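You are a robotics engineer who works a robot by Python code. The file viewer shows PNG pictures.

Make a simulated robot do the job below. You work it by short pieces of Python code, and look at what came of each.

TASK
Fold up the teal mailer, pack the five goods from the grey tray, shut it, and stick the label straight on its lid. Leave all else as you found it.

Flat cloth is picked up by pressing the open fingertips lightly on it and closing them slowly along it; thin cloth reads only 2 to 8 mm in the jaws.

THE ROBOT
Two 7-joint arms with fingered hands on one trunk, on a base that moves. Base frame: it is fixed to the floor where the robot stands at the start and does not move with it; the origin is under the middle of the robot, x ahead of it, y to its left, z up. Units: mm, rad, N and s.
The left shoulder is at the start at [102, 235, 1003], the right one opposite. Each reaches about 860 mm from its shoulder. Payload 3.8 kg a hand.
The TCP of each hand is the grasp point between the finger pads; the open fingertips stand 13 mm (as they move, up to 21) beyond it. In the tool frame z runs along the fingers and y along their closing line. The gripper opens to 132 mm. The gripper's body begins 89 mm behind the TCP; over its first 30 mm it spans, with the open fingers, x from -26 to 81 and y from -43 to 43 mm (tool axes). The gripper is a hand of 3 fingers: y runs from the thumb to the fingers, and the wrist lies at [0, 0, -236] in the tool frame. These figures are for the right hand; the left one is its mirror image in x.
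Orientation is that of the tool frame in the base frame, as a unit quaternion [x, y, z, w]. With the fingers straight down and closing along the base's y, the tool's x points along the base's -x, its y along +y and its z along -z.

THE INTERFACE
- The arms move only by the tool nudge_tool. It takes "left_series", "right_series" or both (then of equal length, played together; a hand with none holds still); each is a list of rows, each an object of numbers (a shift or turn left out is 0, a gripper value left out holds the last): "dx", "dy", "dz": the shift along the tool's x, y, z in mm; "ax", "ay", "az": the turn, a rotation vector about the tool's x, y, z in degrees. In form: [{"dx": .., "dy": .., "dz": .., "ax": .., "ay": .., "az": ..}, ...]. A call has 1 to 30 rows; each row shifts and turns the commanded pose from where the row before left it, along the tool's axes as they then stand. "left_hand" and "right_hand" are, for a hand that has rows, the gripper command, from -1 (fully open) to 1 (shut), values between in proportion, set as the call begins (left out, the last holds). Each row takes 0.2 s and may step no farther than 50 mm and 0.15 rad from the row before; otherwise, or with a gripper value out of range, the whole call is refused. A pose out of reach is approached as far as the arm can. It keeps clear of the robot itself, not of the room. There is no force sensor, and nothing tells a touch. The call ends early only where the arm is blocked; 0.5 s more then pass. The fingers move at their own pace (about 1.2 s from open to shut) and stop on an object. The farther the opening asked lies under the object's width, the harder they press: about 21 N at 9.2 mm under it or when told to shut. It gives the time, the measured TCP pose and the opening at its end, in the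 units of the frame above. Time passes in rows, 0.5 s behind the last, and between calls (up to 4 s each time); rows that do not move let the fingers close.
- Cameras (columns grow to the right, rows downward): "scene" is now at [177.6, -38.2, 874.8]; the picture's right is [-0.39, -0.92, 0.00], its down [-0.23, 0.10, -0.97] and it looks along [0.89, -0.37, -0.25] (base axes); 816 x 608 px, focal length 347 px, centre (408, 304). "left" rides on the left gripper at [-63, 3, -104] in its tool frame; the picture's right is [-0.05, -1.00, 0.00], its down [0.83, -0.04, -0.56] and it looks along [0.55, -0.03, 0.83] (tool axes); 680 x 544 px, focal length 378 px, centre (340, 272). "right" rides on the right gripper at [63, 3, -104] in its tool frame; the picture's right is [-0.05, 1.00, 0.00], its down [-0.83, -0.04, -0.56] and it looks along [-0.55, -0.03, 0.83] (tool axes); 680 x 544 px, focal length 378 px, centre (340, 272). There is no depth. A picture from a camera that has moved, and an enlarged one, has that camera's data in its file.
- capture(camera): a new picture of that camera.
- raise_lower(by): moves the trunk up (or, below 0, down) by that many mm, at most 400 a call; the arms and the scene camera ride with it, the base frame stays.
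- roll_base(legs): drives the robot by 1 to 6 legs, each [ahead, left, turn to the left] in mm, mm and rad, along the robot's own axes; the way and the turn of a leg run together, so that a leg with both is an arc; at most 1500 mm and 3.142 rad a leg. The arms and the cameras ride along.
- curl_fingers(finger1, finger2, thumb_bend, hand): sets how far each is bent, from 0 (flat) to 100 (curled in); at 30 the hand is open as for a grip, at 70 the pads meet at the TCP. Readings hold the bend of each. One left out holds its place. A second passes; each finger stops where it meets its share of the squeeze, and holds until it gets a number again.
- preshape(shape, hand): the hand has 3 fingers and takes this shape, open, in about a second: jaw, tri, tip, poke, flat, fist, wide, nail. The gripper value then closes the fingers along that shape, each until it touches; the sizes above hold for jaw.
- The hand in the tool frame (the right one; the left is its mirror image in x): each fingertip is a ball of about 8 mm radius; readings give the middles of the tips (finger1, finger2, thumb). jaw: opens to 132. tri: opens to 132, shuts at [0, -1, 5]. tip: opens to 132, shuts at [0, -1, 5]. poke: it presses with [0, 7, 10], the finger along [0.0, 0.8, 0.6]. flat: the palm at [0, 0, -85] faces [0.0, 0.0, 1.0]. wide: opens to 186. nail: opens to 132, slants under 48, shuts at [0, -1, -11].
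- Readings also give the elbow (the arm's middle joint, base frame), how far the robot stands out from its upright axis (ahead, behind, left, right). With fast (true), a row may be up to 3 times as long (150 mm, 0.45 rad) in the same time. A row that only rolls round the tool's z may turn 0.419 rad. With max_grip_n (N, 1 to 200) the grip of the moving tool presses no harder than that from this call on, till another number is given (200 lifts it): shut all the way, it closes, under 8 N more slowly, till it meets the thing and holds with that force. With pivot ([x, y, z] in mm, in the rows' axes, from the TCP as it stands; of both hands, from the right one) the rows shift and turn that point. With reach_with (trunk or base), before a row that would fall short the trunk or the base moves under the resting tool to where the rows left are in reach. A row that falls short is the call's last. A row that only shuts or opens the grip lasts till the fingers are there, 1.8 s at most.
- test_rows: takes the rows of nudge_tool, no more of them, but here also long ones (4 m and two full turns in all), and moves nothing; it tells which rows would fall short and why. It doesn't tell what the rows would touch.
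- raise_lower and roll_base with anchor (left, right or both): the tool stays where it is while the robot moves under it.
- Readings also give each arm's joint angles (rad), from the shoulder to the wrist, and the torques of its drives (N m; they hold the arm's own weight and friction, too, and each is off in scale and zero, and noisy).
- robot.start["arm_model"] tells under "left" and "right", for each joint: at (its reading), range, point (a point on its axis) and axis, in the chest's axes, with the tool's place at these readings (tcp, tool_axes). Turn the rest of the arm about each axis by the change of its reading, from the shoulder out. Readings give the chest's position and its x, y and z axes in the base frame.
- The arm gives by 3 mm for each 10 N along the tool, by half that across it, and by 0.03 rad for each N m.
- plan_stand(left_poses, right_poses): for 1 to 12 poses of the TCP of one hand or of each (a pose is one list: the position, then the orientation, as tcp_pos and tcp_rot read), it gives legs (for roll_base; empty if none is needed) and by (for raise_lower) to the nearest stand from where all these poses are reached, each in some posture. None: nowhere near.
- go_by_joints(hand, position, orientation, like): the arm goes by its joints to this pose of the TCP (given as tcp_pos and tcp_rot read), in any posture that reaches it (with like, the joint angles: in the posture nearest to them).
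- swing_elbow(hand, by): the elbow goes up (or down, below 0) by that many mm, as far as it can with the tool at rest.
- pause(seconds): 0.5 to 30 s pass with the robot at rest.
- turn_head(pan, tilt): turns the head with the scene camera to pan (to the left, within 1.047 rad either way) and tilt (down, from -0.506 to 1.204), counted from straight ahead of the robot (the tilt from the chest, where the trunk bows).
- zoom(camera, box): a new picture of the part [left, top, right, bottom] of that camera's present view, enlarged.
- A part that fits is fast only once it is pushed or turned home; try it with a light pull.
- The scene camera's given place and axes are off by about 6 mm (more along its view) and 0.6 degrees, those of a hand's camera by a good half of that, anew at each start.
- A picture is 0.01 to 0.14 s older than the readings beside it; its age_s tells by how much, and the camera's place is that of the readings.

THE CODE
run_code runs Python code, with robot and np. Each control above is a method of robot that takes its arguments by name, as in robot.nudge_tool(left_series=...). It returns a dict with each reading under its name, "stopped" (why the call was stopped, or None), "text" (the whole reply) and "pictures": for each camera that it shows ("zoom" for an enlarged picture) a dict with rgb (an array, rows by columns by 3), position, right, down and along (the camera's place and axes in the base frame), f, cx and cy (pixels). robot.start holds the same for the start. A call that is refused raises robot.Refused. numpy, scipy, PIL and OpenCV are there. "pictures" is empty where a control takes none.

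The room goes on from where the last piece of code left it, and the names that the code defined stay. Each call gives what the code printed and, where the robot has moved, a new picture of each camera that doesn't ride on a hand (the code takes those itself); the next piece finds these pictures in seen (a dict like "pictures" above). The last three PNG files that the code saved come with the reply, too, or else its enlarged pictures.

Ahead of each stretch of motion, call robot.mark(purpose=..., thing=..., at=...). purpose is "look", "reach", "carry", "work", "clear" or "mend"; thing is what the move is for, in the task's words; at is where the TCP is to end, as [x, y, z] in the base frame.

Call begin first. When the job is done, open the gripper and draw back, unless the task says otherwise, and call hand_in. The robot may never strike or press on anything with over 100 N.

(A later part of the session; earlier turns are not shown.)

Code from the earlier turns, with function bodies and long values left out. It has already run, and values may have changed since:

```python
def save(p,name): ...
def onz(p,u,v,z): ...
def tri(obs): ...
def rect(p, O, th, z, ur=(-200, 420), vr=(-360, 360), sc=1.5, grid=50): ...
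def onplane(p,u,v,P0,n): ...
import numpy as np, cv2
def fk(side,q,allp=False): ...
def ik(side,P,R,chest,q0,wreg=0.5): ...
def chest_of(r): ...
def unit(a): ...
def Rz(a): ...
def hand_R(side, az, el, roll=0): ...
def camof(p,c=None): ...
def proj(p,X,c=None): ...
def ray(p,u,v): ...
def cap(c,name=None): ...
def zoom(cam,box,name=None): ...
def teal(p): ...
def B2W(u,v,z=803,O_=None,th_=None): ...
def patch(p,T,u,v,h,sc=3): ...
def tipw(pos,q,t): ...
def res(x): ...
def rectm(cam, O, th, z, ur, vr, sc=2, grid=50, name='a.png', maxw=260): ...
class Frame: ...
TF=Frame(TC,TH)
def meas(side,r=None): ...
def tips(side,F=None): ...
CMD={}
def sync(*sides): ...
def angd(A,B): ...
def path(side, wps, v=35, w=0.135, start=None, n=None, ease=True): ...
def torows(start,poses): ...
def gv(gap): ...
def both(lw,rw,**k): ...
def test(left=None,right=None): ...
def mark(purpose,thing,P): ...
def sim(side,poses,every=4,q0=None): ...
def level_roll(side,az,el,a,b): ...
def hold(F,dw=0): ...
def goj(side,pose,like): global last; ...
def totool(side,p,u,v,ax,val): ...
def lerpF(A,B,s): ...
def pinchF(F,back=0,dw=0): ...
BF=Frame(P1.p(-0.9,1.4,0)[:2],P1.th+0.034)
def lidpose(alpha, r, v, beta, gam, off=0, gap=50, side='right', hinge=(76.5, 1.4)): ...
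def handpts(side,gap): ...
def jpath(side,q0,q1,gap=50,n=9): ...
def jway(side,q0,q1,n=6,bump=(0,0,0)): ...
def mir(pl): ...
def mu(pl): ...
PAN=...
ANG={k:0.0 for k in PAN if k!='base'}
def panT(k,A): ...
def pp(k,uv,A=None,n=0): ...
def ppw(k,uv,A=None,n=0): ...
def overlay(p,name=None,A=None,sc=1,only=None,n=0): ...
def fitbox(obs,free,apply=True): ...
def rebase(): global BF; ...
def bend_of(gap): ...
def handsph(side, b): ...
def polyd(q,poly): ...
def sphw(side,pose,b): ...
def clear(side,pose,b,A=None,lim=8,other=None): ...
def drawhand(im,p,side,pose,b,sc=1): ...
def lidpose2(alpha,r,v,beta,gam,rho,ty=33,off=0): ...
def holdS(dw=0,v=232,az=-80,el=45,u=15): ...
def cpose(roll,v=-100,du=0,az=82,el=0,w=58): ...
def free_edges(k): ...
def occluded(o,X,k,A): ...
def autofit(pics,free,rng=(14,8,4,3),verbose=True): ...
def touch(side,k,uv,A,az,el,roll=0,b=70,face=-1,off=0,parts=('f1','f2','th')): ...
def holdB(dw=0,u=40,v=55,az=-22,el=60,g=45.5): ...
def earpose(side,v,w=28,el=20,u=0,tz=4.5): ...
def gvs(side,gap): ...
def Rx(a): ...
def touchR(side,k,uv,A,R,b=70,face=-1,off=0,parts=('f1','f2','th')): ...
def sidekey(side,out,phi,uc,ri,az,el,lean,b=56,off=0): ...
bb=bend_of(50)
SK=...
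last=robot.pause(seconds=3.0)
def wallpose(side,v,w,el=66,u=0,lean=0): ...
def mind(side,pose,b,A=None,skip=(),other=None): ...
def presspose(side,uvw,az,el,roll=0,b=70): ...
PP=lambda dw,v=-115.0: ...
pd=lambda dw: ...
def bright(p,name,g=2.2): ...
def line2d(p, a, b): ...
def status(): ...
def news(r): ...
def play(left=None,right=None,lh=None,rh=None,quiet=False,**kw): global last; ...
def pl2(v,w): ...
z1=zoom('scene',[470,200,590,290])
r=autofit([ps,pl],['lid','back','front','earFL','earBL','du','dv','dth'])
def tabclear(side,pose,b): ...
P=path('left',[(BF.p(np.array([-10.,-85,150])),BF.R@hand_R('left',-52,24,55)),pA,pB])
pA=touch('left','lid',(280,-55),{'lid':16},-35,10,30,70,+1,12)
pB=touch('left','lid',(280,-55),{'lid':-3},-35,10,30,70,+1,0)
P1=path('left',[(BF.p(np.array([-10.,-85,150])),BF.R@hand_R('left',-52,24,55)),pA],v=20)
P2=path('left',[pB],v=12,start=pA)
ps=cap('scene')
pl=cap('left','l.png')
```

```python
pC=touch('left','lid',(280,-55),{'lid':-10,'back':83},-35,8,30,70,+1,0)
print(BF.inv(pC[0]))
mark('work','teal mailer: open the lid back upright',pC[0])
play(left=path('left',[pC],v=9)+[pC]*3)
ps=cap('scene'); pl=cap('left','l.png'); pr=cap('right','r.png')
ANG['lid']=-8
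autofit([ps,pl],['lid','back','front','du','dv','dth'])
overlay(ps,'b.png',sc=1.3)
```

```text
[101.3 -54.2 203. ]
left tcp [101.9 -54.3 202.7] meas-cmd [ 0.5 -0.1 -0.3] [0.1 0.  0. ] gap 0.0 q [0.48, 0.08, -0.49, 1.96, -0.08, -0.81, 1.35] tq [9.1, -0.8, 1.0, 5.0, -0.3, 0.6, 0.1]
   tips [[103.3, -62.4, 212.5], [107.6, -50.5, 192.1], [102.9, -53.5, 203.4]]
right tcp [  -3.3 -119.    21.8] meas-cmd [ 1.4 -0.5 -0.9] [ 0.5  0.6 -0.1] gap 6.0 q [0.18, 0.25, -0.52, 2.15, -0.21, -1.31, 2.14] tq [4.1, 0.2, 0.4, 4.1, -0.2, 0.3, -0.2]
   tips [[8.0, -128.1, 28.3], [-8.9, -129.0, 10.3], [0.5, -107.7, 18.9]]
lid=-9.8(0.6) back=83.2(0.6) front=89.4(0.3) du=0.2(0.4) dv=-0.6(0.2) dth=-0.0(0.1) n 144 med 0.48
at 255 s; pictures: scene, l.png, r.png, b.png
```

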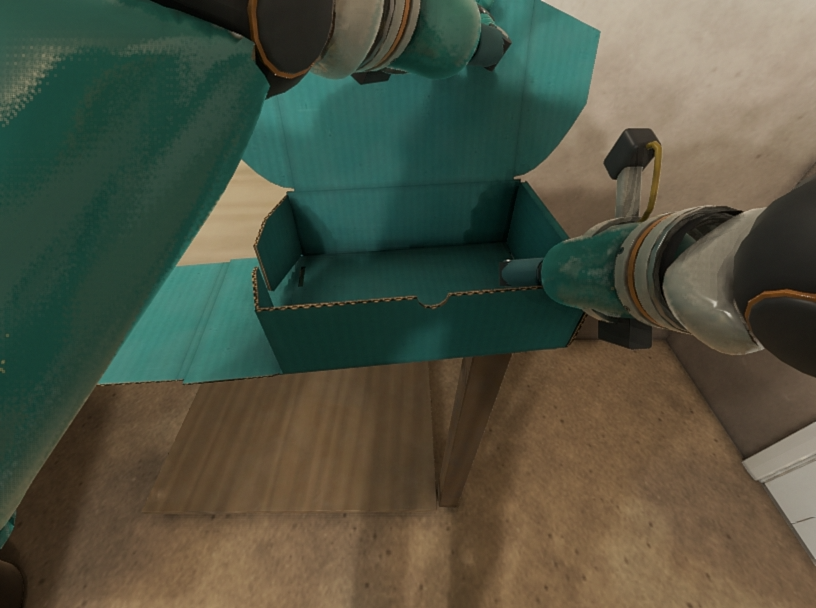

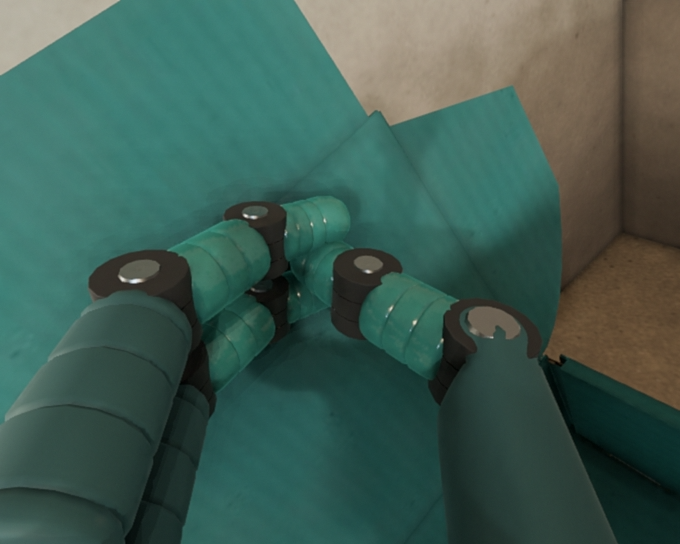

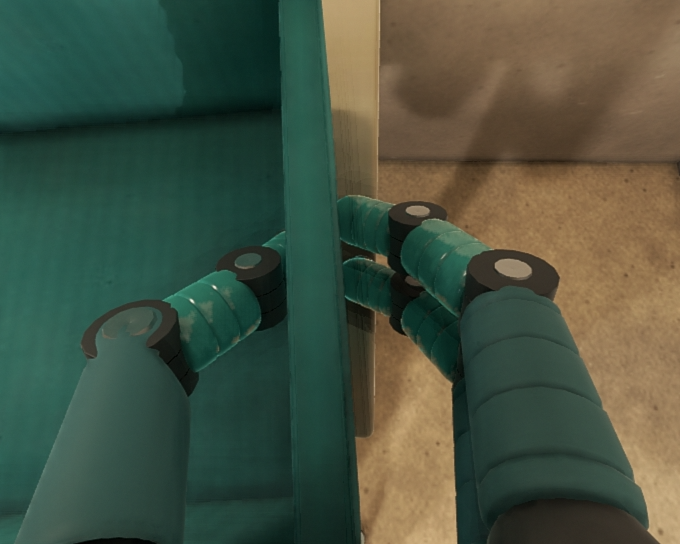

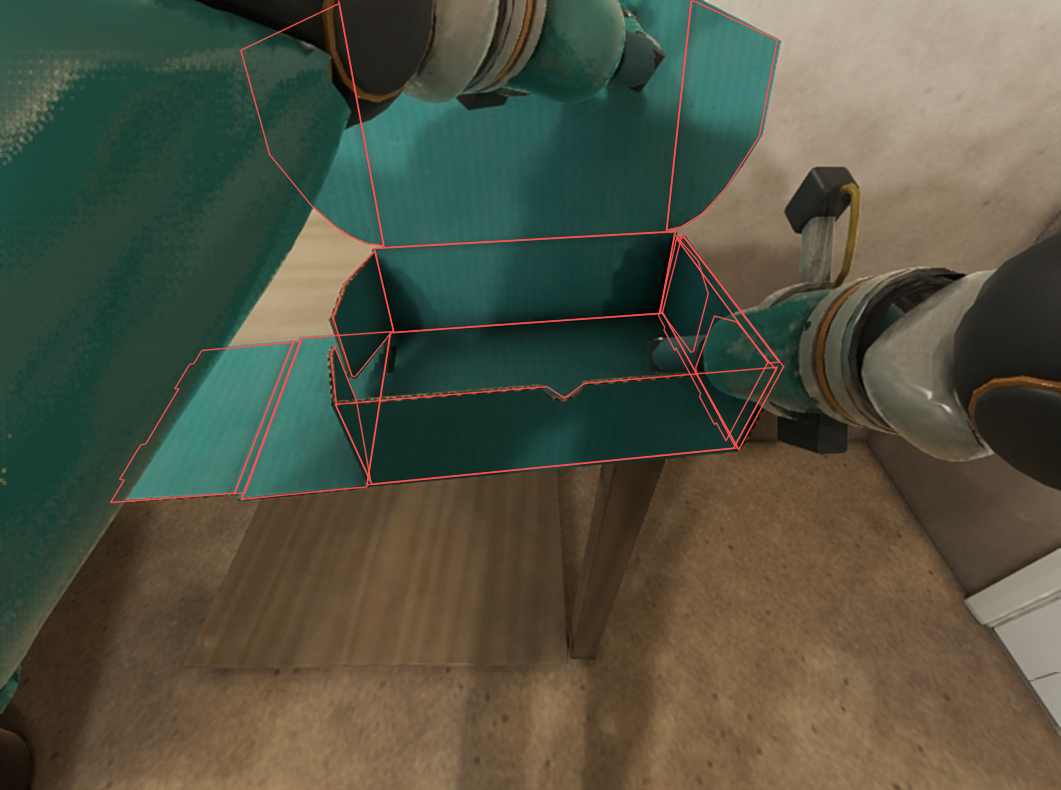

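```python
pD=touch('left','lid',(275,-55),{'lid':-36,'back':83},-30,12,30,70,+1,0)
print(BF.inv(pD[0]),mind('left',pD,70,{'lid':-36}))
mark('work','teal mailer: open the lid back upright',pD[0])
play(left=path('left',[pD],v=11)+[pD]*3)
ps=cap('scene'); pl=cap('left','l.png'); pr=cap('right','r.png')
ANG['lid']=-34
autofit([ps,pl],['lid','back','front','du','dv','dth'])
overlay(ps,'b.png',sc=1.3)
```

```text
[151.8 -54.6 177.5] (-0.5, 'f2T-lid')
left tcp [148.9 -55.7 179.3] meas-cmd [-2.9 -1.1  1.8] [ 0.   0.1 -0.2] gap 0.0 q [0.56, 0.02, -0.42, 1.78, -0.13, -0.81, 1.37] tq [10.5, -1.7, 0.7, 4.7, -0.3, 0.7, 0.1]
   tips [[149.7, -63.3, 188.3], [152.2, -51.3, 168.6], [150.0, -54.8, 180.0]]
right tcp [  -3.4 -119.3   21.8] meas-cmd [ 1.3 -0.7 -0.9] [ 0.6  0.6 -0. ] gap 5.5 q [0.18, 0.25, -0.52, 2.15, -0.21, -1.31, 2.14] tq [4.5, 0.1, 0.3, 4.3, -0.2, 0.3, -0.1]
   tips [[8.0, -128.3, 28.3], [-8.2, -128.0, 9.8], [0.2, -108.1, 18.8]]
lid=-34.4(0.6) back=80.7(0.5) front=90.2(0.4) du=-1.1(0.4) dv=-0.5(0.2) dth=-0.4(0.1) n 161 med 0.53
at 260 s; pictures: scene, l.png, r.png, b.png
```

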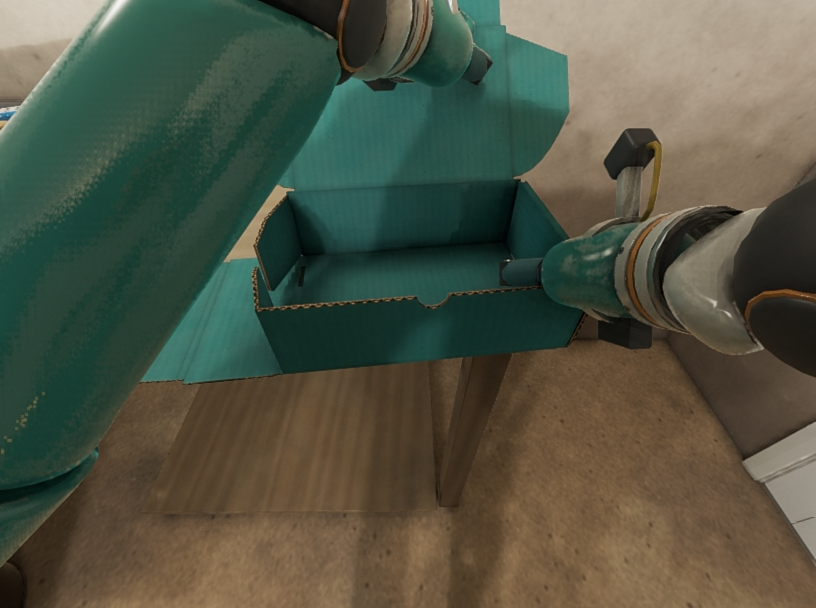

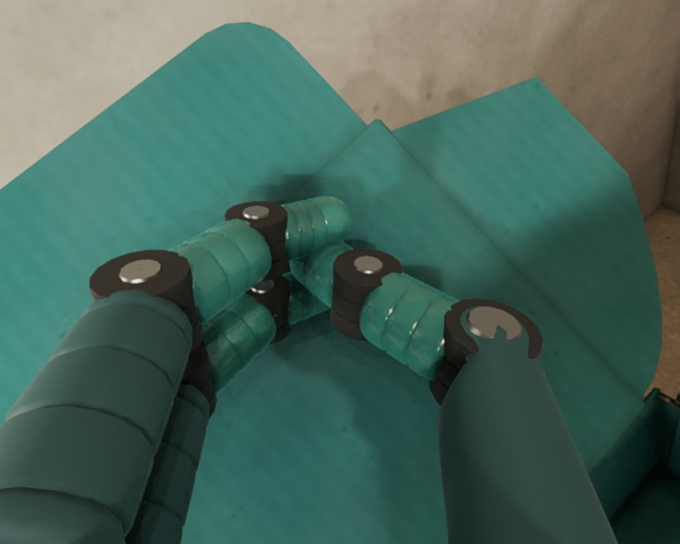

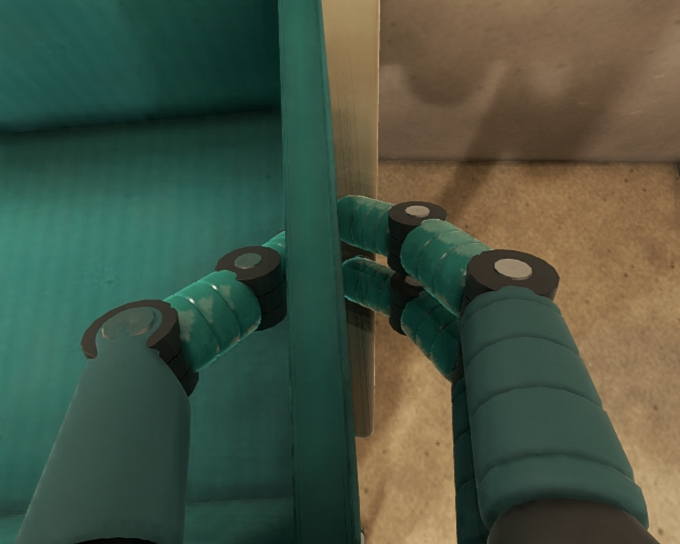

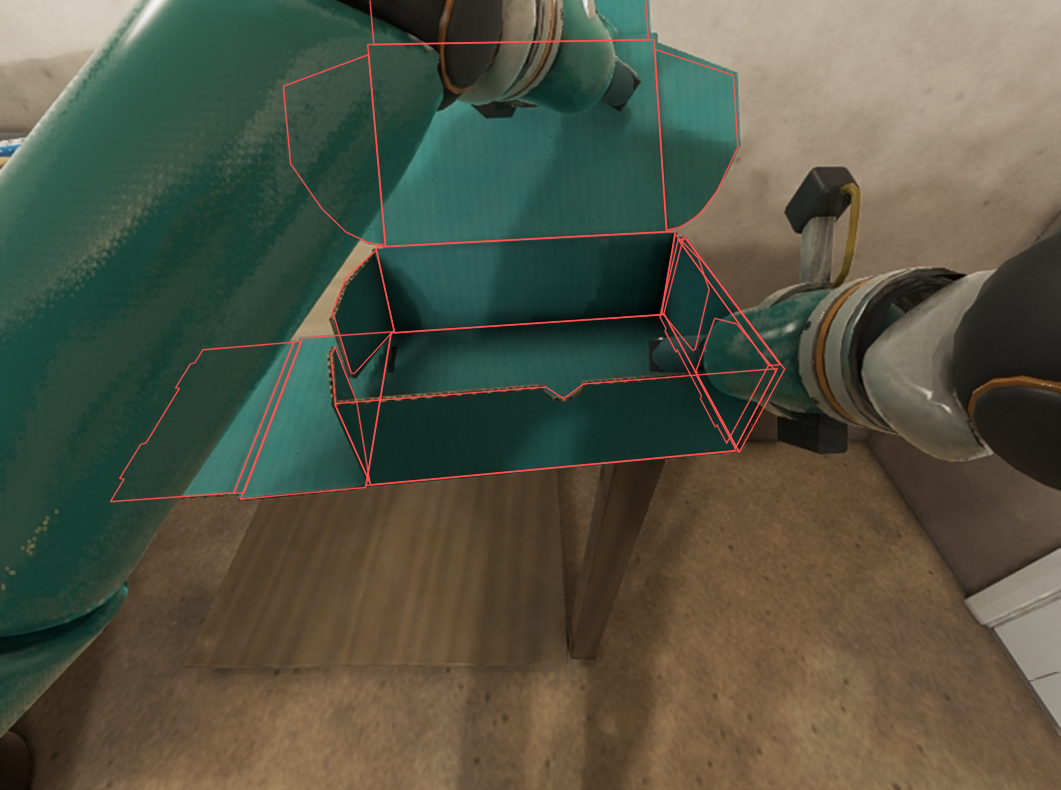

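```python
print(bb,bend_of(50),SK)
ANG.update(du=0,dv=-0.6,dth=-0.1,lid=0,back=83,front=89)
rebase()
SKL=[(0,0,-53,45,12,-6,0),(12,0,-52,43,15,-3,0),(35,2,-44,40,26,5,0),(60,5,-36,40,33,18,5),(88,12,-28,40,30,35,12),(90,45,-15,41,18,50,22),(90,90,-3,41,5,60,20),(90,118,0,44,0,64,10)]
KL=[]
for k in SKL:
    p,A=sidekey('left',*k,b=bb); KL.append((p,A))
    print(k,BF.inv(p[0]).round(0),'tab',tabclear('left',p,bb),clear('left',p,bb,A,8,other=(CMD['right'],66)))
p0,_=sidekey('left',0,0,-53,45,12,-6,0,b=bb,off=10)
pre=(p0[0]+BF.R@np.array([-45.,6,-2]),p0[1])
W=[(BF.p(np.array([60.,-20,205])),BF.R@hand_R('left',-25,12,22)),(BF.p(np.array([-60.,140,190])),BF.R@hand_R('left',-18,8,8)),(BF.p(np.array([-125.,262,70])),BF.R@hand_R('left',-12,0,0)),pre,p0]
P=path('left',W,v=35)
for p in P: print(BF.inv(p[0]).round(0),mind('left',p,bb,other=(CMD['right'],66)),tabclear('left',p,bb))
Q=path('left',[k[0] for k in KL],v=14,w=0.09,start=p0)
sim('left',P+Q,every=3)
```

```text
54.848484848484844 54.848484848484844 [(0, 0, -42, 45, 38, -6, 0), (15, 0, -42, 42, 38, -3, 0), (35, 2, -40, 40, 37, 5, 0), (60, 5, -36, 40, 35, 18, 5), (88, 12, -28, 40, 30, 35, 12), (90, 45, -15, 41, 18, 50, 22), (90, 90, -3, 41, 5, 60, 20), (90, 118, 0, 44, 0, 64, 10), (90, 140, 0, 47, 0, 66, 2)]
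(0, 0, -53, 45, 12, -6, 0) [-50. 278.  -8.] tab (19.2, 'f2T') thT-inL- -0
(12, 0, -52, 43, 15, -3, 0) [-48. 275.  17.] tab (15.8, 'f2T') thD-inL- -0
(35, 2, -44, 40, 26, 5, 0) [-33. 255.  64.] tab (43.6, 'f2T') thM-inL- -1
(60, 5, -36, 40, 33, 18, 5) [-21. 215. 101.] tab (78.1, 'f2T') thT-inL- -0
(88, 12, -28, 40, 30, 35, 12) [-15. 155. 118.] tab (91.4, 'f2T') thT-inL- -0
(90, 45, -15, 41, 18, 50, 22) [ -7. 127. 107.] tab (75.9, 'f2T') thT-inL- -0
(90, 90, -3, 41, 5, 60, 20) [ -2. 107.  81.] tab (51.7, 'f2T') f2T-earFL- -6, f1T-earBL+ -0, f2T-outL- 6, thT-inL- -0
(90, 118, 0, 44, 0, 64, 10) [ -2. 105.  64.] tab (40.6, 'f2T') f2T-earFL- -8, f1T-earBL+ -5, f2T-outL- 7, thT-inL- -0
[134. -50. 184.] (-10.8, 'f2P-lid') (156.5, 'thP')
[101. -40. 197.] (-9.5, 'f1M-tuck') (171.1, 'thP')
[ 71. -27. 204.] (1.6, 'f2T-lid') (181.1, 'thP')
[ 46.  -9. 205.] (27.4, 'f2T-lid') (183.6, 'thP')
[ 22.  16. 204.] (51.5, 'f2T-lid') (183.9, 'thP')
[ -1.  45. 202.] (74.3, 'f2T-lid') (184.0, 'thT')
[-21.  76. 199.] (95.5, 'f2T-dustL') (182.5, 'thT')
[-41. 108. 195.] (106.7, 'thM-front') (180.5, 'thT')
[-58. 136. 191.] (103.3, 'thD-front') (175.8, 'f2T')
[-73. 162. 182.] (95.9, 'thT-front') (169.1, 'f2T')
[-90. 190. 164.] (88.1, 'thT-front') (156.1, 'f2T')
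[-105.  217.  139.] (87.9, 'thT-front') (140.6, 'f2T')
[-117.  241.  110.] (94.4, 'f2T-inL') (125.6, 'f2T')
[-124.  258.   81.] (72.6, 'f2T-inL') (112.8, 'f2T')
[-124.  268.   49.] (52.8, 'f2T-inL') (98.6, 'f2T')
[-115.  277.    7.] (37.5, 'thT-inL') (83.3, 'f2T')
[-99. 283. -20.] (27.5, 'thT-inL') (68.2, 'f2T')
[-71. 282. -20.] (11.6, 'thT-inL') (40.2, 'f2T')
[-50. 278. -18.] (10.0, 'thT-inL') (19.2, 'f2T')
0 [0.52, -0.01, -0.43, 1.84, -0.17, -0.85, 1.38] err 0.0 elbow [-257.  244.   89.] wrist [-68.  62. 233.]
3 [0.26, -0.09, -0.52, 2.2, -0.34, -1.01, 1.44] err 0.0 elbow [-343.  237.   64.] wrist [-165.   87.  252.]
6 [-0.08, 0.0, -0.53, 2.49, -0.34, -0.92, 1.49] err 0.0 elbow [-445.  283.   58.] wrist [-240.  159.  237.]
9 [-0.65, -0.38, -0.26, 2.49, 0.76, -0.52, 0.35] err 26.8 elbow [-587.  176.  137.] wrist [-293.  222.  171.]
12 [-0.8, -0.35, 0.04, 2.42, 1.48, -0.62, -0.05] err 0.0 elbow [-622.  189.  159.] wrist [-346.  296.  119.]
15 [-0.59, -0.38, 0.32, 1.95, 2.0, -0.82, -0.56] err 0.0 elbow [-579.  193.  124.] wrist [-345.  326.   -7.]
18 [-0.35, -0.32, 0.39, 1.75, 2.05, -0.8, -0.64] err 0.0 elbow [-523.  212.   89.] wrist [-280.  327.  -43.]
21 [-0.42, -0.25, 0.29, 1.93, 1.9, -0.68, -0.4] err 0.0 elbow [-543.  233.   92.] wrist [-276.  336.    3.]
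24 [-0.41, -0.05, 0.2, 2.12, 1.52, -0.61, 0.14] err 0.0 elbow [-545.  294.   87.] wrist [-253.  355.   67.]
27 [-0.32, -0.02, 0.22, 2.28, 1.12, -0.82, 0.64] err 0.0 elbow [-517.  305.   75.] wrist [-227.  353.  130.]
30 [-0.19, -0.04, 0.2, 2.39, 0.82, -1.09, 0.97] err 0.0 elbow [-476.  294.   63.] wrist [-204.  327.  183.]
33 [-0.04, -0.12, 0.11, 2.45, 0.52, -1.36, 1.22] err 0.0 elbow [-430.  260.   57.] wrist [-185.  282.  227.]
36 [0.1, -0.22, 0.07, 2.42, 0.3, -1.59, 1.45] err 0.0 elbow [-391.  222.   62.] wrist [-161.  247.  252.]
39 [0.22, -0.29, 0.0, 2.33, 0.04, -1.75, 1.64] err 0.0 elbow [-360.  190.   73.] wrist [-133.  203.  267.]
42 [0.31, -0.31, -0.09, 2.19, -0.23, -1.86, 1.76] err 0.0 elbow [-337.  178.   81.] wrist [-109.  151.  273.]
43 [0.33, -0.3, -0.11, 2.17, -0.27, -1.88, 1.78] err 0.0 elbow [-333.  177.   82.] wrist [-106.  142.  273.]
at 260 s; pictures: none, as the robot has not moved
```

```python
def PB(u,v,w): return BF.p(np.array([u,v,w],float))
def HB(side,az,el,roll=0): return BF.R@hand_R(side,az,el,roll)
p0,_=sidekey('left',0,0,-53,45,12,-6,0,b=bb,off=9)
W=[(PB(70,-15,205),HB('left',-25,12,22)),(PB(10,130,185),HB('left',-20,5,8)),(PB(-25,270,105),HB('left',-14,-3,0)),(PB(-48,330,30),HB('left',-12,-6,0)),(PB(-52,322,-15),p0[1]),p0]
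P=path('left',W,v=32)
for p in P[3:]: print(BF.inv(p[0]).round(0),mind('left',p,bb,other=(CMD['right'],66)),tabclear('left',p,bb))
sim('left',P,every=2)
test(left=P)
```

```text
[ 62.  -4. 205.] (11.1, 'f2T-lid') (183.2, 'thP')
[ 48.  23. 203.] (25.5, 'f2T-lid') (178.7, 'block')
[ 35.  54. 199.] (38.3, 'f2T-lid') (174.2, 'block')
[ 23.  86. 194.] (49.6, 'f2T-dustL') (170.2, 'block')
[ 14. 118. 188.] (59.2, 'f2T-dustL') (166.5, 'block')
[  5. 147. 180.] (67.1, 'f2T-dustL') (162.0, 'block')
[ -2. 175. 169.] (79.6, 'f2T-dustL') (151.9, 'f2T')
[ -8. 204. 153.] (77.8, 'thP-earFL') (134.9, 'f2M')
[-15. 231. 136.] (80.6, 'thP-earFL') (115.8, 'f2M')
[-21. 256. 116.] (86.2, 'block-inL') (96.0, 'f2D')
[-28. 280.  97.] (80.7, 'thP-inL') (76.9, 'f2D')
[-36. 306.  74.] (59.0, 'thM-inL') (56.6, 'f2T')
[-44. 325.  49.] (37.6, 'thM-inL') (37.6, 'f2T')
[-49. 329.  19.] (18.4, 'thM-inL') (25.0, 'f2T')
[-52. 323. -14.] (12.7, 'thT-inL') (25.9, 'f2T')
[-52. 299. -17.] (8.7, 'thT-inL') (23.1, 'f2T')
[-50. 278. -17.] (9.0, 'thT-inL') (19.2, 'f2T')
0 [0.53, -0.0, -0.43, 1.84, -0.17, -0.85, 1.38] err 0.0 elbow [-256.  244.   89.] wrist [-67.  63. 233.]
2 [0.37, -0.07, -0.47, 2.09, -0.28, -0.99, 1.42] err 0.0 elbow [-307.  236.   72.] wrist [-130.   77.  253.]
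4 [0.2, -0.04, -0.47, 2.25, -0.28, -0.95, 1.46] err 0.0 elbow [-355.  257.   59.] wrist [-166.  116.  242.]
6 [0.02, 0.05, -0.4, 2.38, -0.21, -0.83, 1.53] err 0.0 elbow [-408.  299.   55.] wrist [-195.  173.  222.]
8 [-0.15, 0.15, -0.3, 2.44, -0.11, -0.64, 1.6] err 0.0 elbow [-459.  339.   63.] wrist [-217.  225.  197.]
10 [-0.3, 0.23, -0.2, 2.39, -0.02, -0.37, 1.67] err 0.0 elbow [-506.  372.   82.] wrist [-234.  273.  157.]
12 [-0.42, 0.28, -0.11, 2.26, 0.04, -0.08, 1.73] err 0.0 elbow [-539.  390.  101.] wrist [-250.  316.  108.]
14 [-0.48, 0.33, -0.06, 2.09, 0.08, 0.18, 1.78] err 0.0 elbow [-555.  406.  115.] wrist [-266.  359.   56.]
16 [-0.47, 0.32, -0.05, 1.86, 0.08, 0.42, 1.78] err 0.0 elbow [-553.  403.  112.] wrist [-279.  378.   -6.]
18 [-0.43, 0.24, -0.1, 1.74, 0.04, 0.5, 1.72] err 0.0 elbow [-544.  377.   99.] wrist [-282.  348.  -42.]
19 [-0.42, 0.19, -0.12, 1.75, 0.03, 0.49, 1.69] err 0.0 elbow [-544.  362.   95.] wrist [-280.  327.  -42.]
left_series every row is in reach
left fingertips at the last pose, as now bent (base frame): [[369.0, 22.0, 796.0], [371.0, 21.0, 772.0], [367.0, 23.0, 783.0]]
at 262 s; pictures: scene
```

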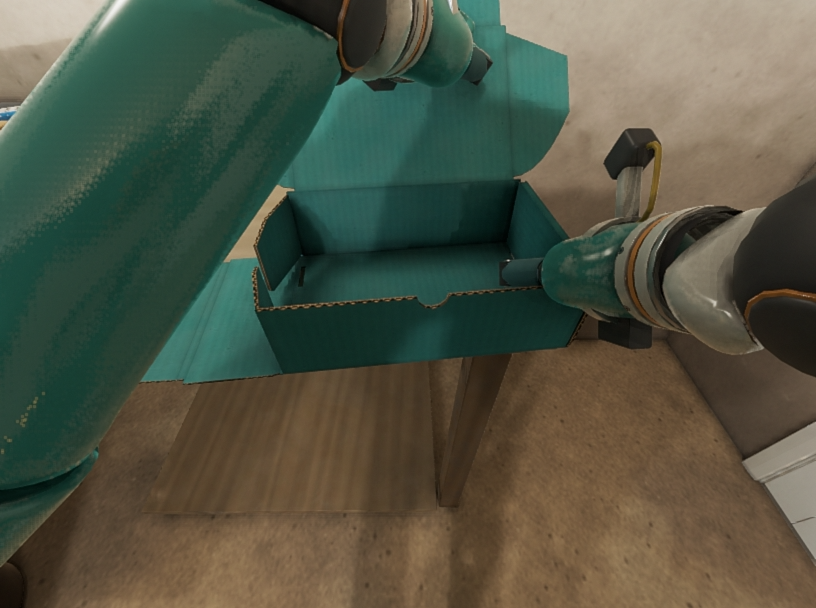

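```python
mark('reach','teal mailer: left side wall',p0[0])
play(left=P,lh=gvs('left',50))
ps=cap('scene'); pl=cap('left','l.png')
ANG['lid']=-10
autofit([ps],['lid','back','front','du','dv','dth'])
overlay(ps,'b.png',sc=1.3)
z1=zoom('scene',[470,170,590,290]); bright(z1,'a.png')
```

```text
left tcp [-51.9 277.1 -17.6] meas-cmd [-1.5 -0.9 -0.1] [ 0.  -0.1  0. ] gap 49.8 q [-0.42, 0.18, -0.12, 1.75, 0.0, 0.49, 1.71] tq [-1.7, 2.0, 0.3, 5.2, -0.1, 0.6, 0.1]
   tips [[-42.5, 308.4, -5.1], [-38.6, 307.4, -29.3], [-54.9, 242.6, -16.6]]
right tcp [  -3.3 -118.8   22.1] meas-cmd [ 1.2 -0.8 -0.6] [ 0.4  0.2 -0.3] gap 5.6 q [0.18, 0.25, -0.52, 2.15, -0.21, -1.31, 2.14] tq [4.1, 0.4, 0.1, 4.1, 0.0, 0.2, -0.2]
   tips [[7.1, -127.9, 27.6], [-8.0, -127.5, 10.1], [0.4, -107.6, 19.1]]
lid=-8.8(1.1) back=82.0(0.7) front=88.9(0.3) du=0.1(0.3) dv=0.3(0.2) dth=0.2(0.1) n 159 med 0.49
at 267 s; pictures: scene, l.png, b.png, a.png
```

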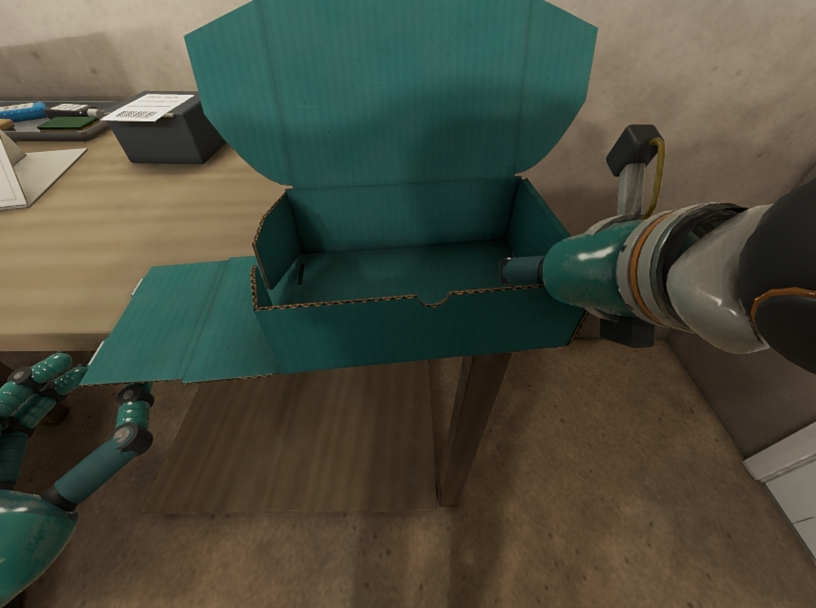

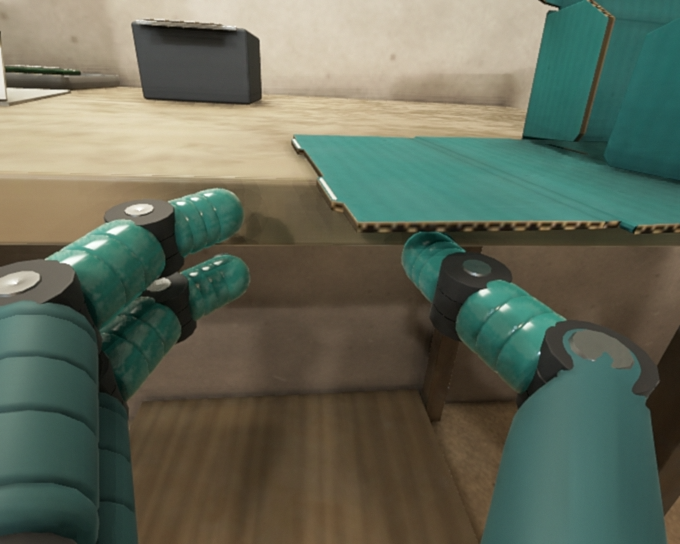

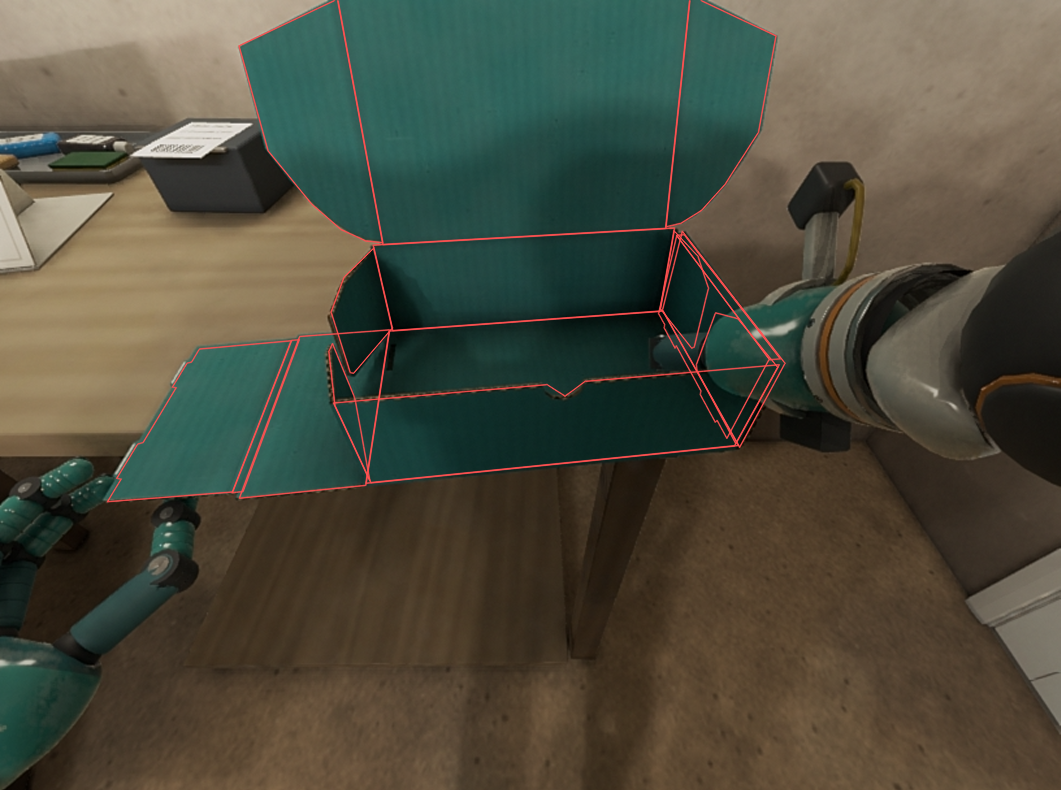

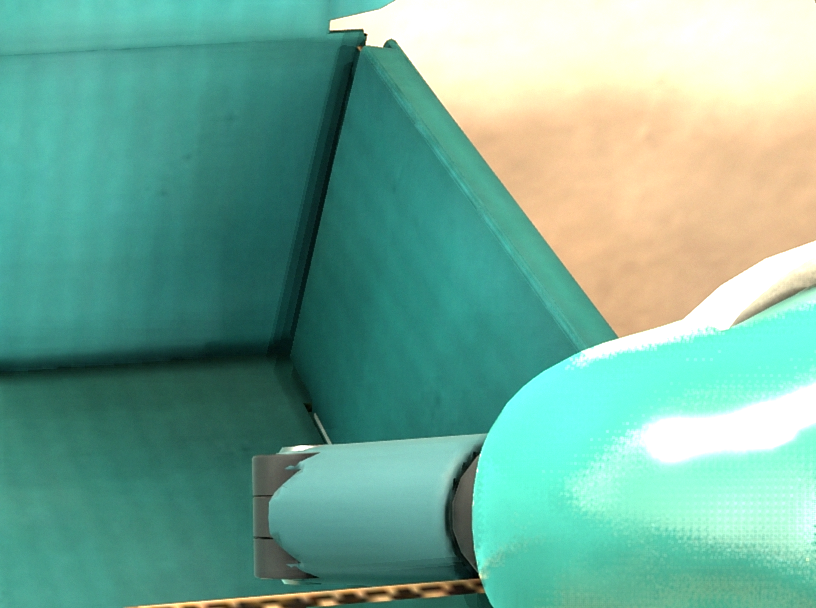

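```python
rebase()
KL=[sidekey('left',*k,b=bb) for k in SKL]
Q=path('left',[k[0] for k in KL[:6]],v=13,w=0.085)
print(len(Q)); sim('left',Q,every=4); test(left=Q[:30])
```

```text
21
0 [-0.43, 0.18, -0.11, 1.78, 0.0, 0.47, 1.71] err 0.0 elbow [-546.  361.   96.] wrist [-280.  327.  -36.]
4 [-0.45, 0.4, -0.15, 2.05, 0.05, 0.17, 1.81] err 0.0 elbow [-543.  426.  118.] wrist [-265.  348.   40.]
8 [-0.36, 0.67, -0.19, 2.25, 0.17, -0.15, 1.93] err 0.0 elbow [-493.  500.  146.] wrist [-233.  355.  116.]
12 [-0.17, 0.8, -0.24, 2.4, 0.32, -0.54, 2.03] err 0.0 elbow [-427.  524.  153.] wrist [-204.  327.  183.]
16 [0.08, 0.71, -0.32, 2.47, 0.38, -1.01, 2.16] err 0.0 elbow [-354.  491.  125.] wrist [-180.  273.  234.]
20 [0.25, 0.58, -0.35, 2.42, 0.45, -1.33, 2.35] err 0.0 elbow [-306.  446.  107.] wrist [-152.  238.  257.]
left_series every row is in reach
left fingertips at the last pose, as now bent (base frame): [[412.0, -110.0, 901.0], [395.0, -108.0, 885.0], [375.0, -164.0, 917.0]]
at 267 s; pictures: scene
```

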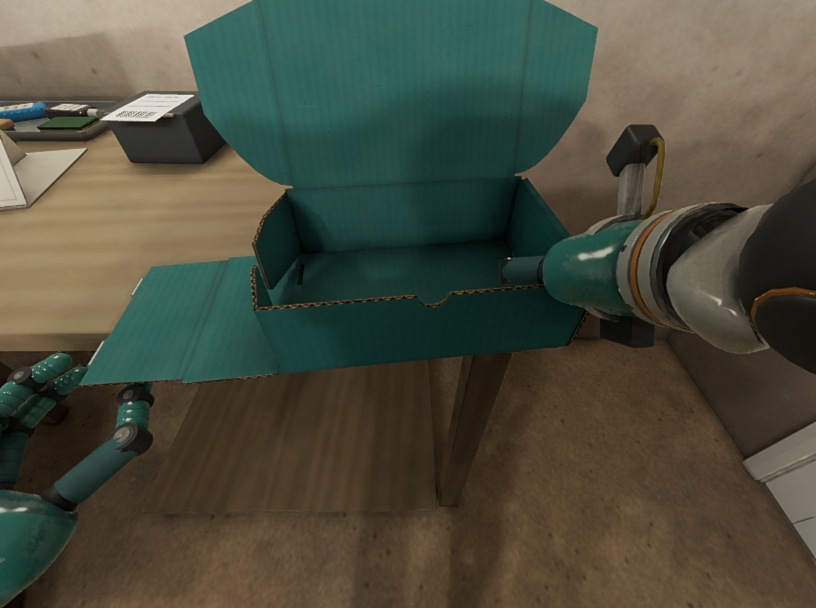

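```python
mark('work','teal mailer: roll in the left side wall',Q[-1][0])
play(left=Q)
ps=cap('scene'); pl=cap('left','l.png')
ANG.update(outL=88,spL=22,inL=22,earFL=88,earBL=88)
autofit([ps,pl],['outL','spL','inL','back','front','du','dv','dth'])
overlay(ps,'b.png',sc=1.3)
```

```text
left tcp [ -9.1 128.1 107.4] meas-cmd [-1.6  1.1  0.5] [-0.   0.3 -0.4] gap 49.4 q [0.25, 0.59, -0.36, 2.41, 0.46, -1.32, 2.36] tq [6.7, 3.9, 2.6, 3.6, -0.3, 0.5, 0.0]
   tips [[12.4, 155.0, 101.4], [-4.6, 153.8, 83.8], [-17.1, 95.2, 116.5]]
right tcp [  -4.  -118.3   22.4] meas-cmd [ 1.1  0.  -0.3] [ 0.5  0.5 -0.1] gap 4.4 q [0.18, 0.25, -0.52, 2.15, -0.21, -1.3, 2.14] tq [3.8, 0.6, 0.9, 3.7, -0.2, -0.0, -0.1]
   tips [[6.4, -127.4, 27.8], [-8.8, -127.0, 10.4], [-0.3, -107.1, 19.4]]
outL=98.1(0.6) spL=16.7(10.8) inL=30.9(10.6) back=81.8(0.2) front=87.7(0.3) du=1.5(0.3) dv=2.5(0.3) dth=-1.4(0.1) n 126 med 0.57
at 271 s; pictures: scene, l.png, b.png
```

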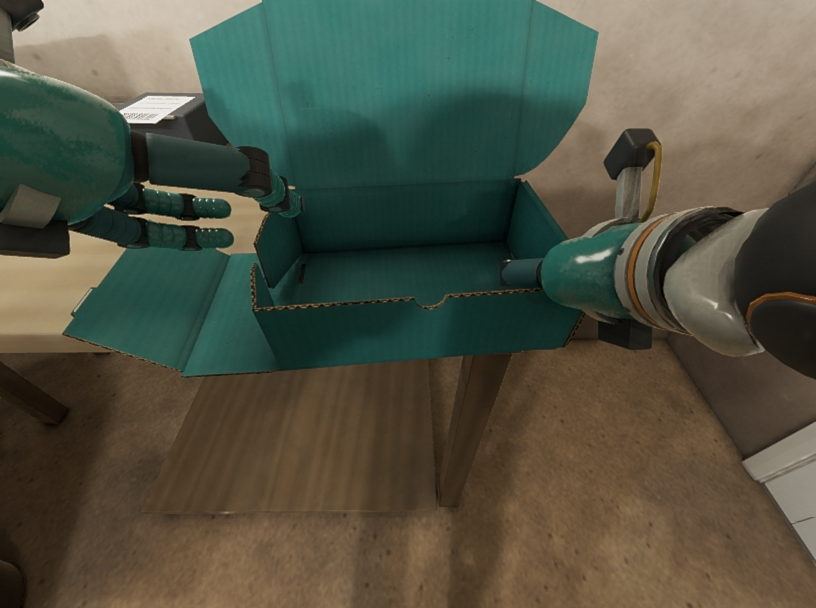

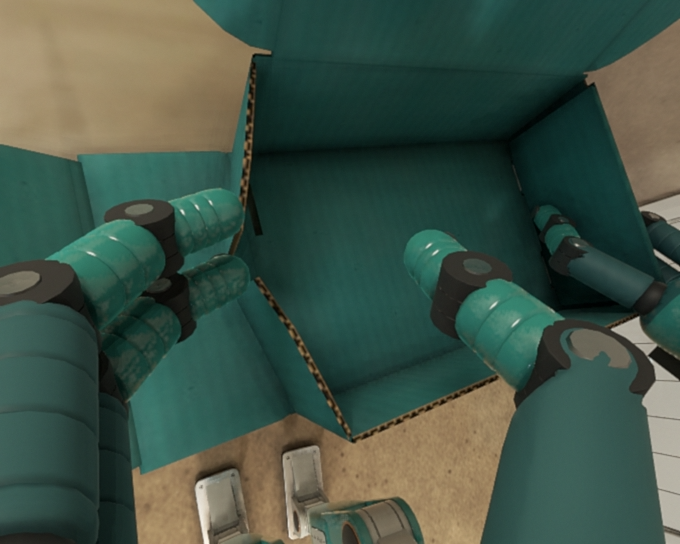

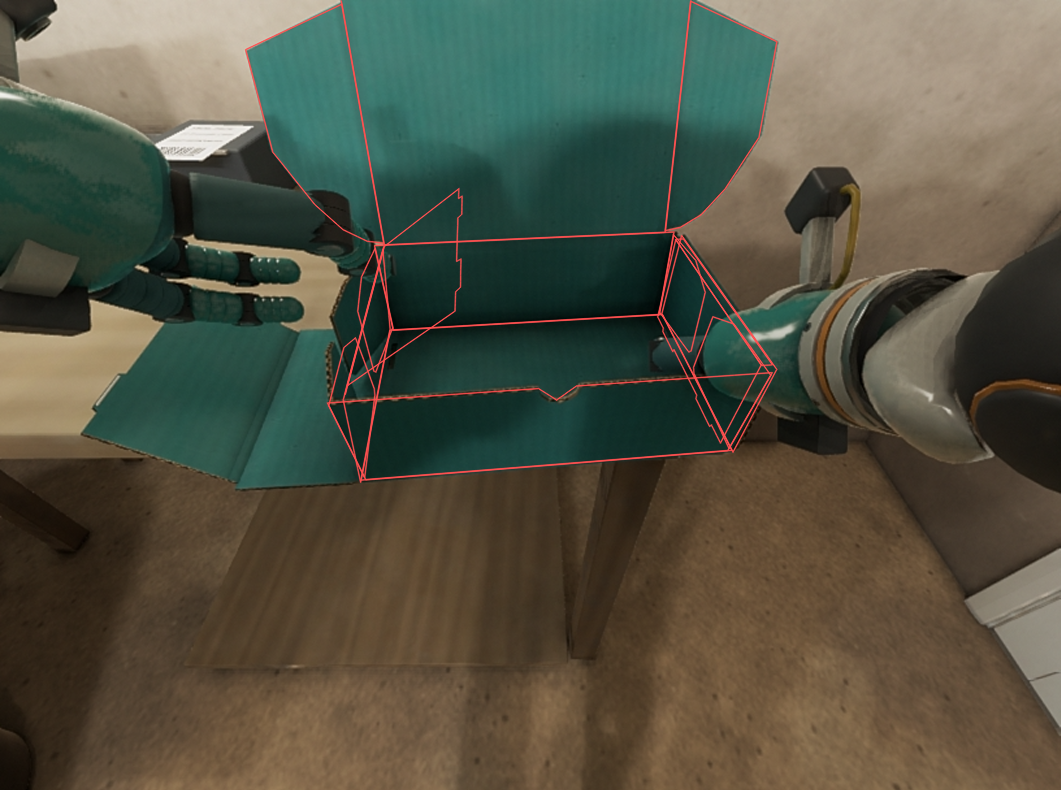

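```python
ANG.update(outL=6,spL=14,inL=14,earFL=75,earBL=74,du=0,dv=1,dth=-0.3,back=82,front=89)
autofit([ps,pl],['outL','inL','back','front','earFL','earBL','lid','du','dv','dth'])
overlay(ps,'b.png',sc=1.3); overlay(pl,'c.png',sc=1.3)
ch=chest_of(last); print(BF.inv(ch[0]), robot.start['arm_model']['left'] if False else '')
am=robot.start['arm_model']['left']; print(am.keys() if isinstance(am,dict) else am)
```

```text
outL=2.5(0.3) inL=29.3(1.3) back=82.8(0.3) front=89.8(0.2) earFL=76.0(0.3) earBL=74.1(0.4) lid=-10.5(0.5) du=1.6(0.2) dv=1.9(0.2) dth=-1.2(0.1) n 210 med 0.56
[-450.5   56.2  382.1] 
dict_keys(['at', 'range', 'point', 'axis', 'slides', 'tcp', 'tool_axes'])
at 271 s; pictures: b.png, c.png
```

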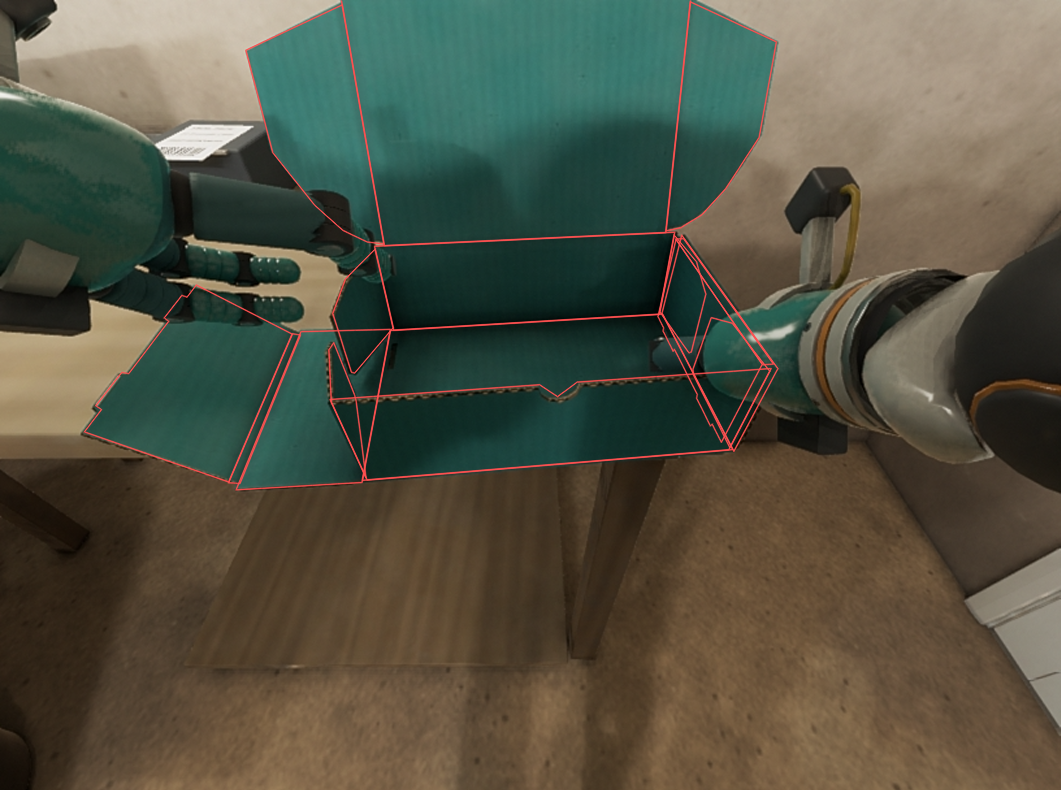

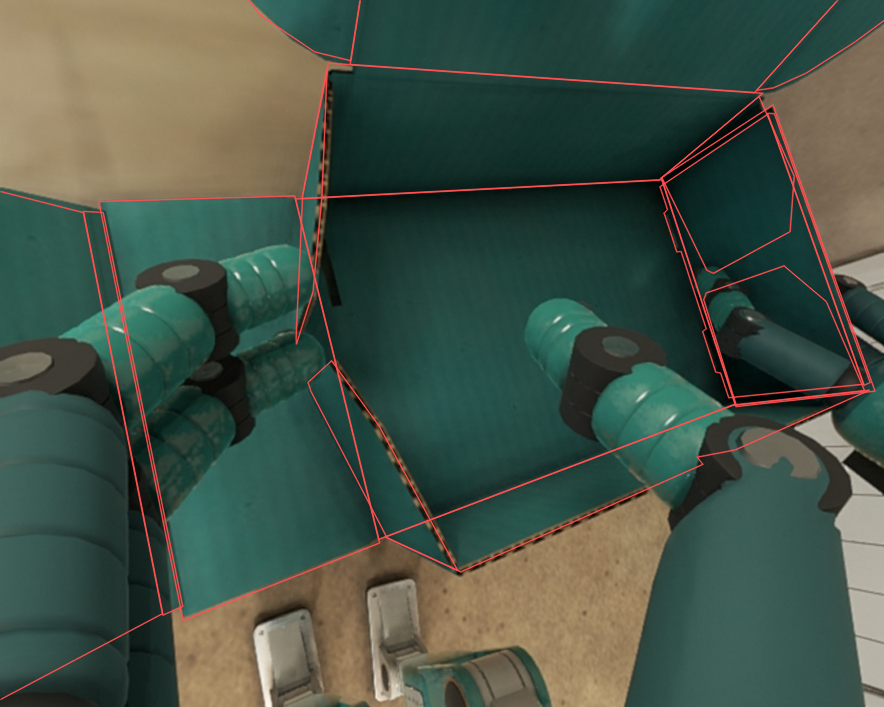

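```python
ANG.update(spL=21.5,inL=21.5); rebase()
print(np.round(am['range'],2).tolist())
def holdR(dw=0,u=40,v=-45,az=22,el=60,g=45.5):
    fa=[-12,g,4.3]; fb=[0,-g,4.3]
    return BF.pose('right',(u,v,10.8+dw),az,el,level_roll('right',az,el,fa,fb),tip=(np.array(fa)+fb)/2)
b75=bend_of(75)
h=holdR(); print(BF.inv(h[0]),clear('right',h,b75,None,12), TF.inv(h[0]))
WR=[(PB(-5,-118,60),HB('right',0,52)),(PB(5,-116,98),HB('right',5,60)),(PB(22,-70,100),holdR()[1]),holdR(50),holdR(0)]
PR=path('right',WR,v=22)
for p in PR: print(BF.inv(p[0]).round(0),mind('right',p,bend_of(50)),mind('right',p,b75))
sim('right',PR,every=4)
def outkey(out,phi,uc,r,az,el,lean,b=bb,off=0):
    A={'outL':out,'spL':phi/2,'inL':phi/2}
    return touchR('left','outL',(uc,120.2+r),A,Rx(-lean)@hand_R('left',-az,el),b,-1,off,('th',)),A
OK_=[(2,43,-52,57,14,-6,0),(20,43,-50,57,20,-3,0),(45,43,-42,57,32,5,3),(70,43,-32,57,40,15,8),(90,43,-24,57,42,25,12)]
for k in OK_:
    p,A=outkey(*k); 
    if k[0]>40: A.update(earFL=90,earBL=90)
    print(k,BF.inv(p[0]).round(0),'tab',tabclear('left',p,bb),clear('left',p,bb,A,8,other=(h,b75)))
```

```text
[[-1.15, 2.97], [-0.4, 2.57], [-2.57, 2.57], [0.03, 2.51], [-2.86, 2.86], [-2.01, 2.01], [-3.0, 3.0]]
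[ 42.5 -43.1  17.5] thT-base+ -0, f1T-back+ -6, f2P-earBR+ 3, f2P-outR+ 6, f2P-spR+ 6, f2P-inR- -0, thT-table 3 [95.4 95.  17.5]
[  -5. -119.   34.] (8.2, 'thP-front') (8.1, 'thP-front')
[  -5. -118.   56.] (19.8, 'thT-inR') (31.2, 'thP-front')
[  -2. -117.   81.] (20.7, 'thT-inR') (34.0, 'thT-inR')
[   5. -116.   98.] (23.1, 'f2T-outR') (35.6, 'f2T-outR')
[  11. -107.   99.] (16.6, 'f2T-outR') (28.2, 'f2T-outR')
[ 15. -89. 100.] (7.7, 'f2T-spR') (14.0, 'f2T-outR')
[ 21. -71. 100.] (10.7, 'f2T-spR') (9.4, 'f2T-spR')
[ 32. -55.  91.] (17.1, 'f2D-inR') (7.5, 'f2T-inR')
[ 42. -44.  72.] (7.4, 'f1T-back') (1.4, 'f1T-back')
[ 42. -43.  52.] (4.5, 'f1T-back') (-1.6, 'f1T-back')
[ 42. -43.  30.] (1.7, 'f1T-back') (-4.4, 'f1T-back')
[ 42. -43.  17.] (-1.0, 'f2T-base') (-5.9, 'f1T-back')
0 [0.22, 0.24, -0.5, 2.17, -0.15, -1.42, 2.1] err 0.0 elbow [-403. -265.   67.] wrist [-177. -117.  196.]
4 [0.56, 0.21, -0.32, 2.12, 0.25, -1.91, 1.87] err 0.0 elbow [-290. -254.  103.] wrist [-106. -128.  304.]
8 [0.64, 0.18, -0.42, 1.91, 0.32, -1.73, 1.69] err 0.0 elbow [-268. -239.  114.] wrist [-68. -88. 276.]
11 [0.56, 0.18, -0.46, 1.83, 0.28, -1.57, 1.67] err 0.0 elbow [-292. -243.  100.] wrist [-67. -87. 222.]
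(2, 43, -52, 57, 14, -6, 0) [-48. 211.  -6.] tab (2.4, 'f2T') thT-outL- 0, f2T-table 2
(20, 43, -50, 57, 20, -3, 0) [-43. 210.  12.] tab (-5.9, 'f2T') thT-outL- -0, f2T-table -6
(45, 43, -42, 57, 32, 5, 3) [-28. 198.  34.] tab (11.8, 'f2M') thT-outL- 0, thM-spL- 5
(70, 43, -32, 57, 40, 15, 8) [-14. 177.  49.] tab (24.9, 'f2T') thT-outL- 0
(90, 43, -24, 57, 42, 25, 12) [ -5. 157.  55.] tab (28.8, 'f2T') thT-earFL- 3, thT-outL- 0
at 271 s; pictures: none, as the robot has not moved
```

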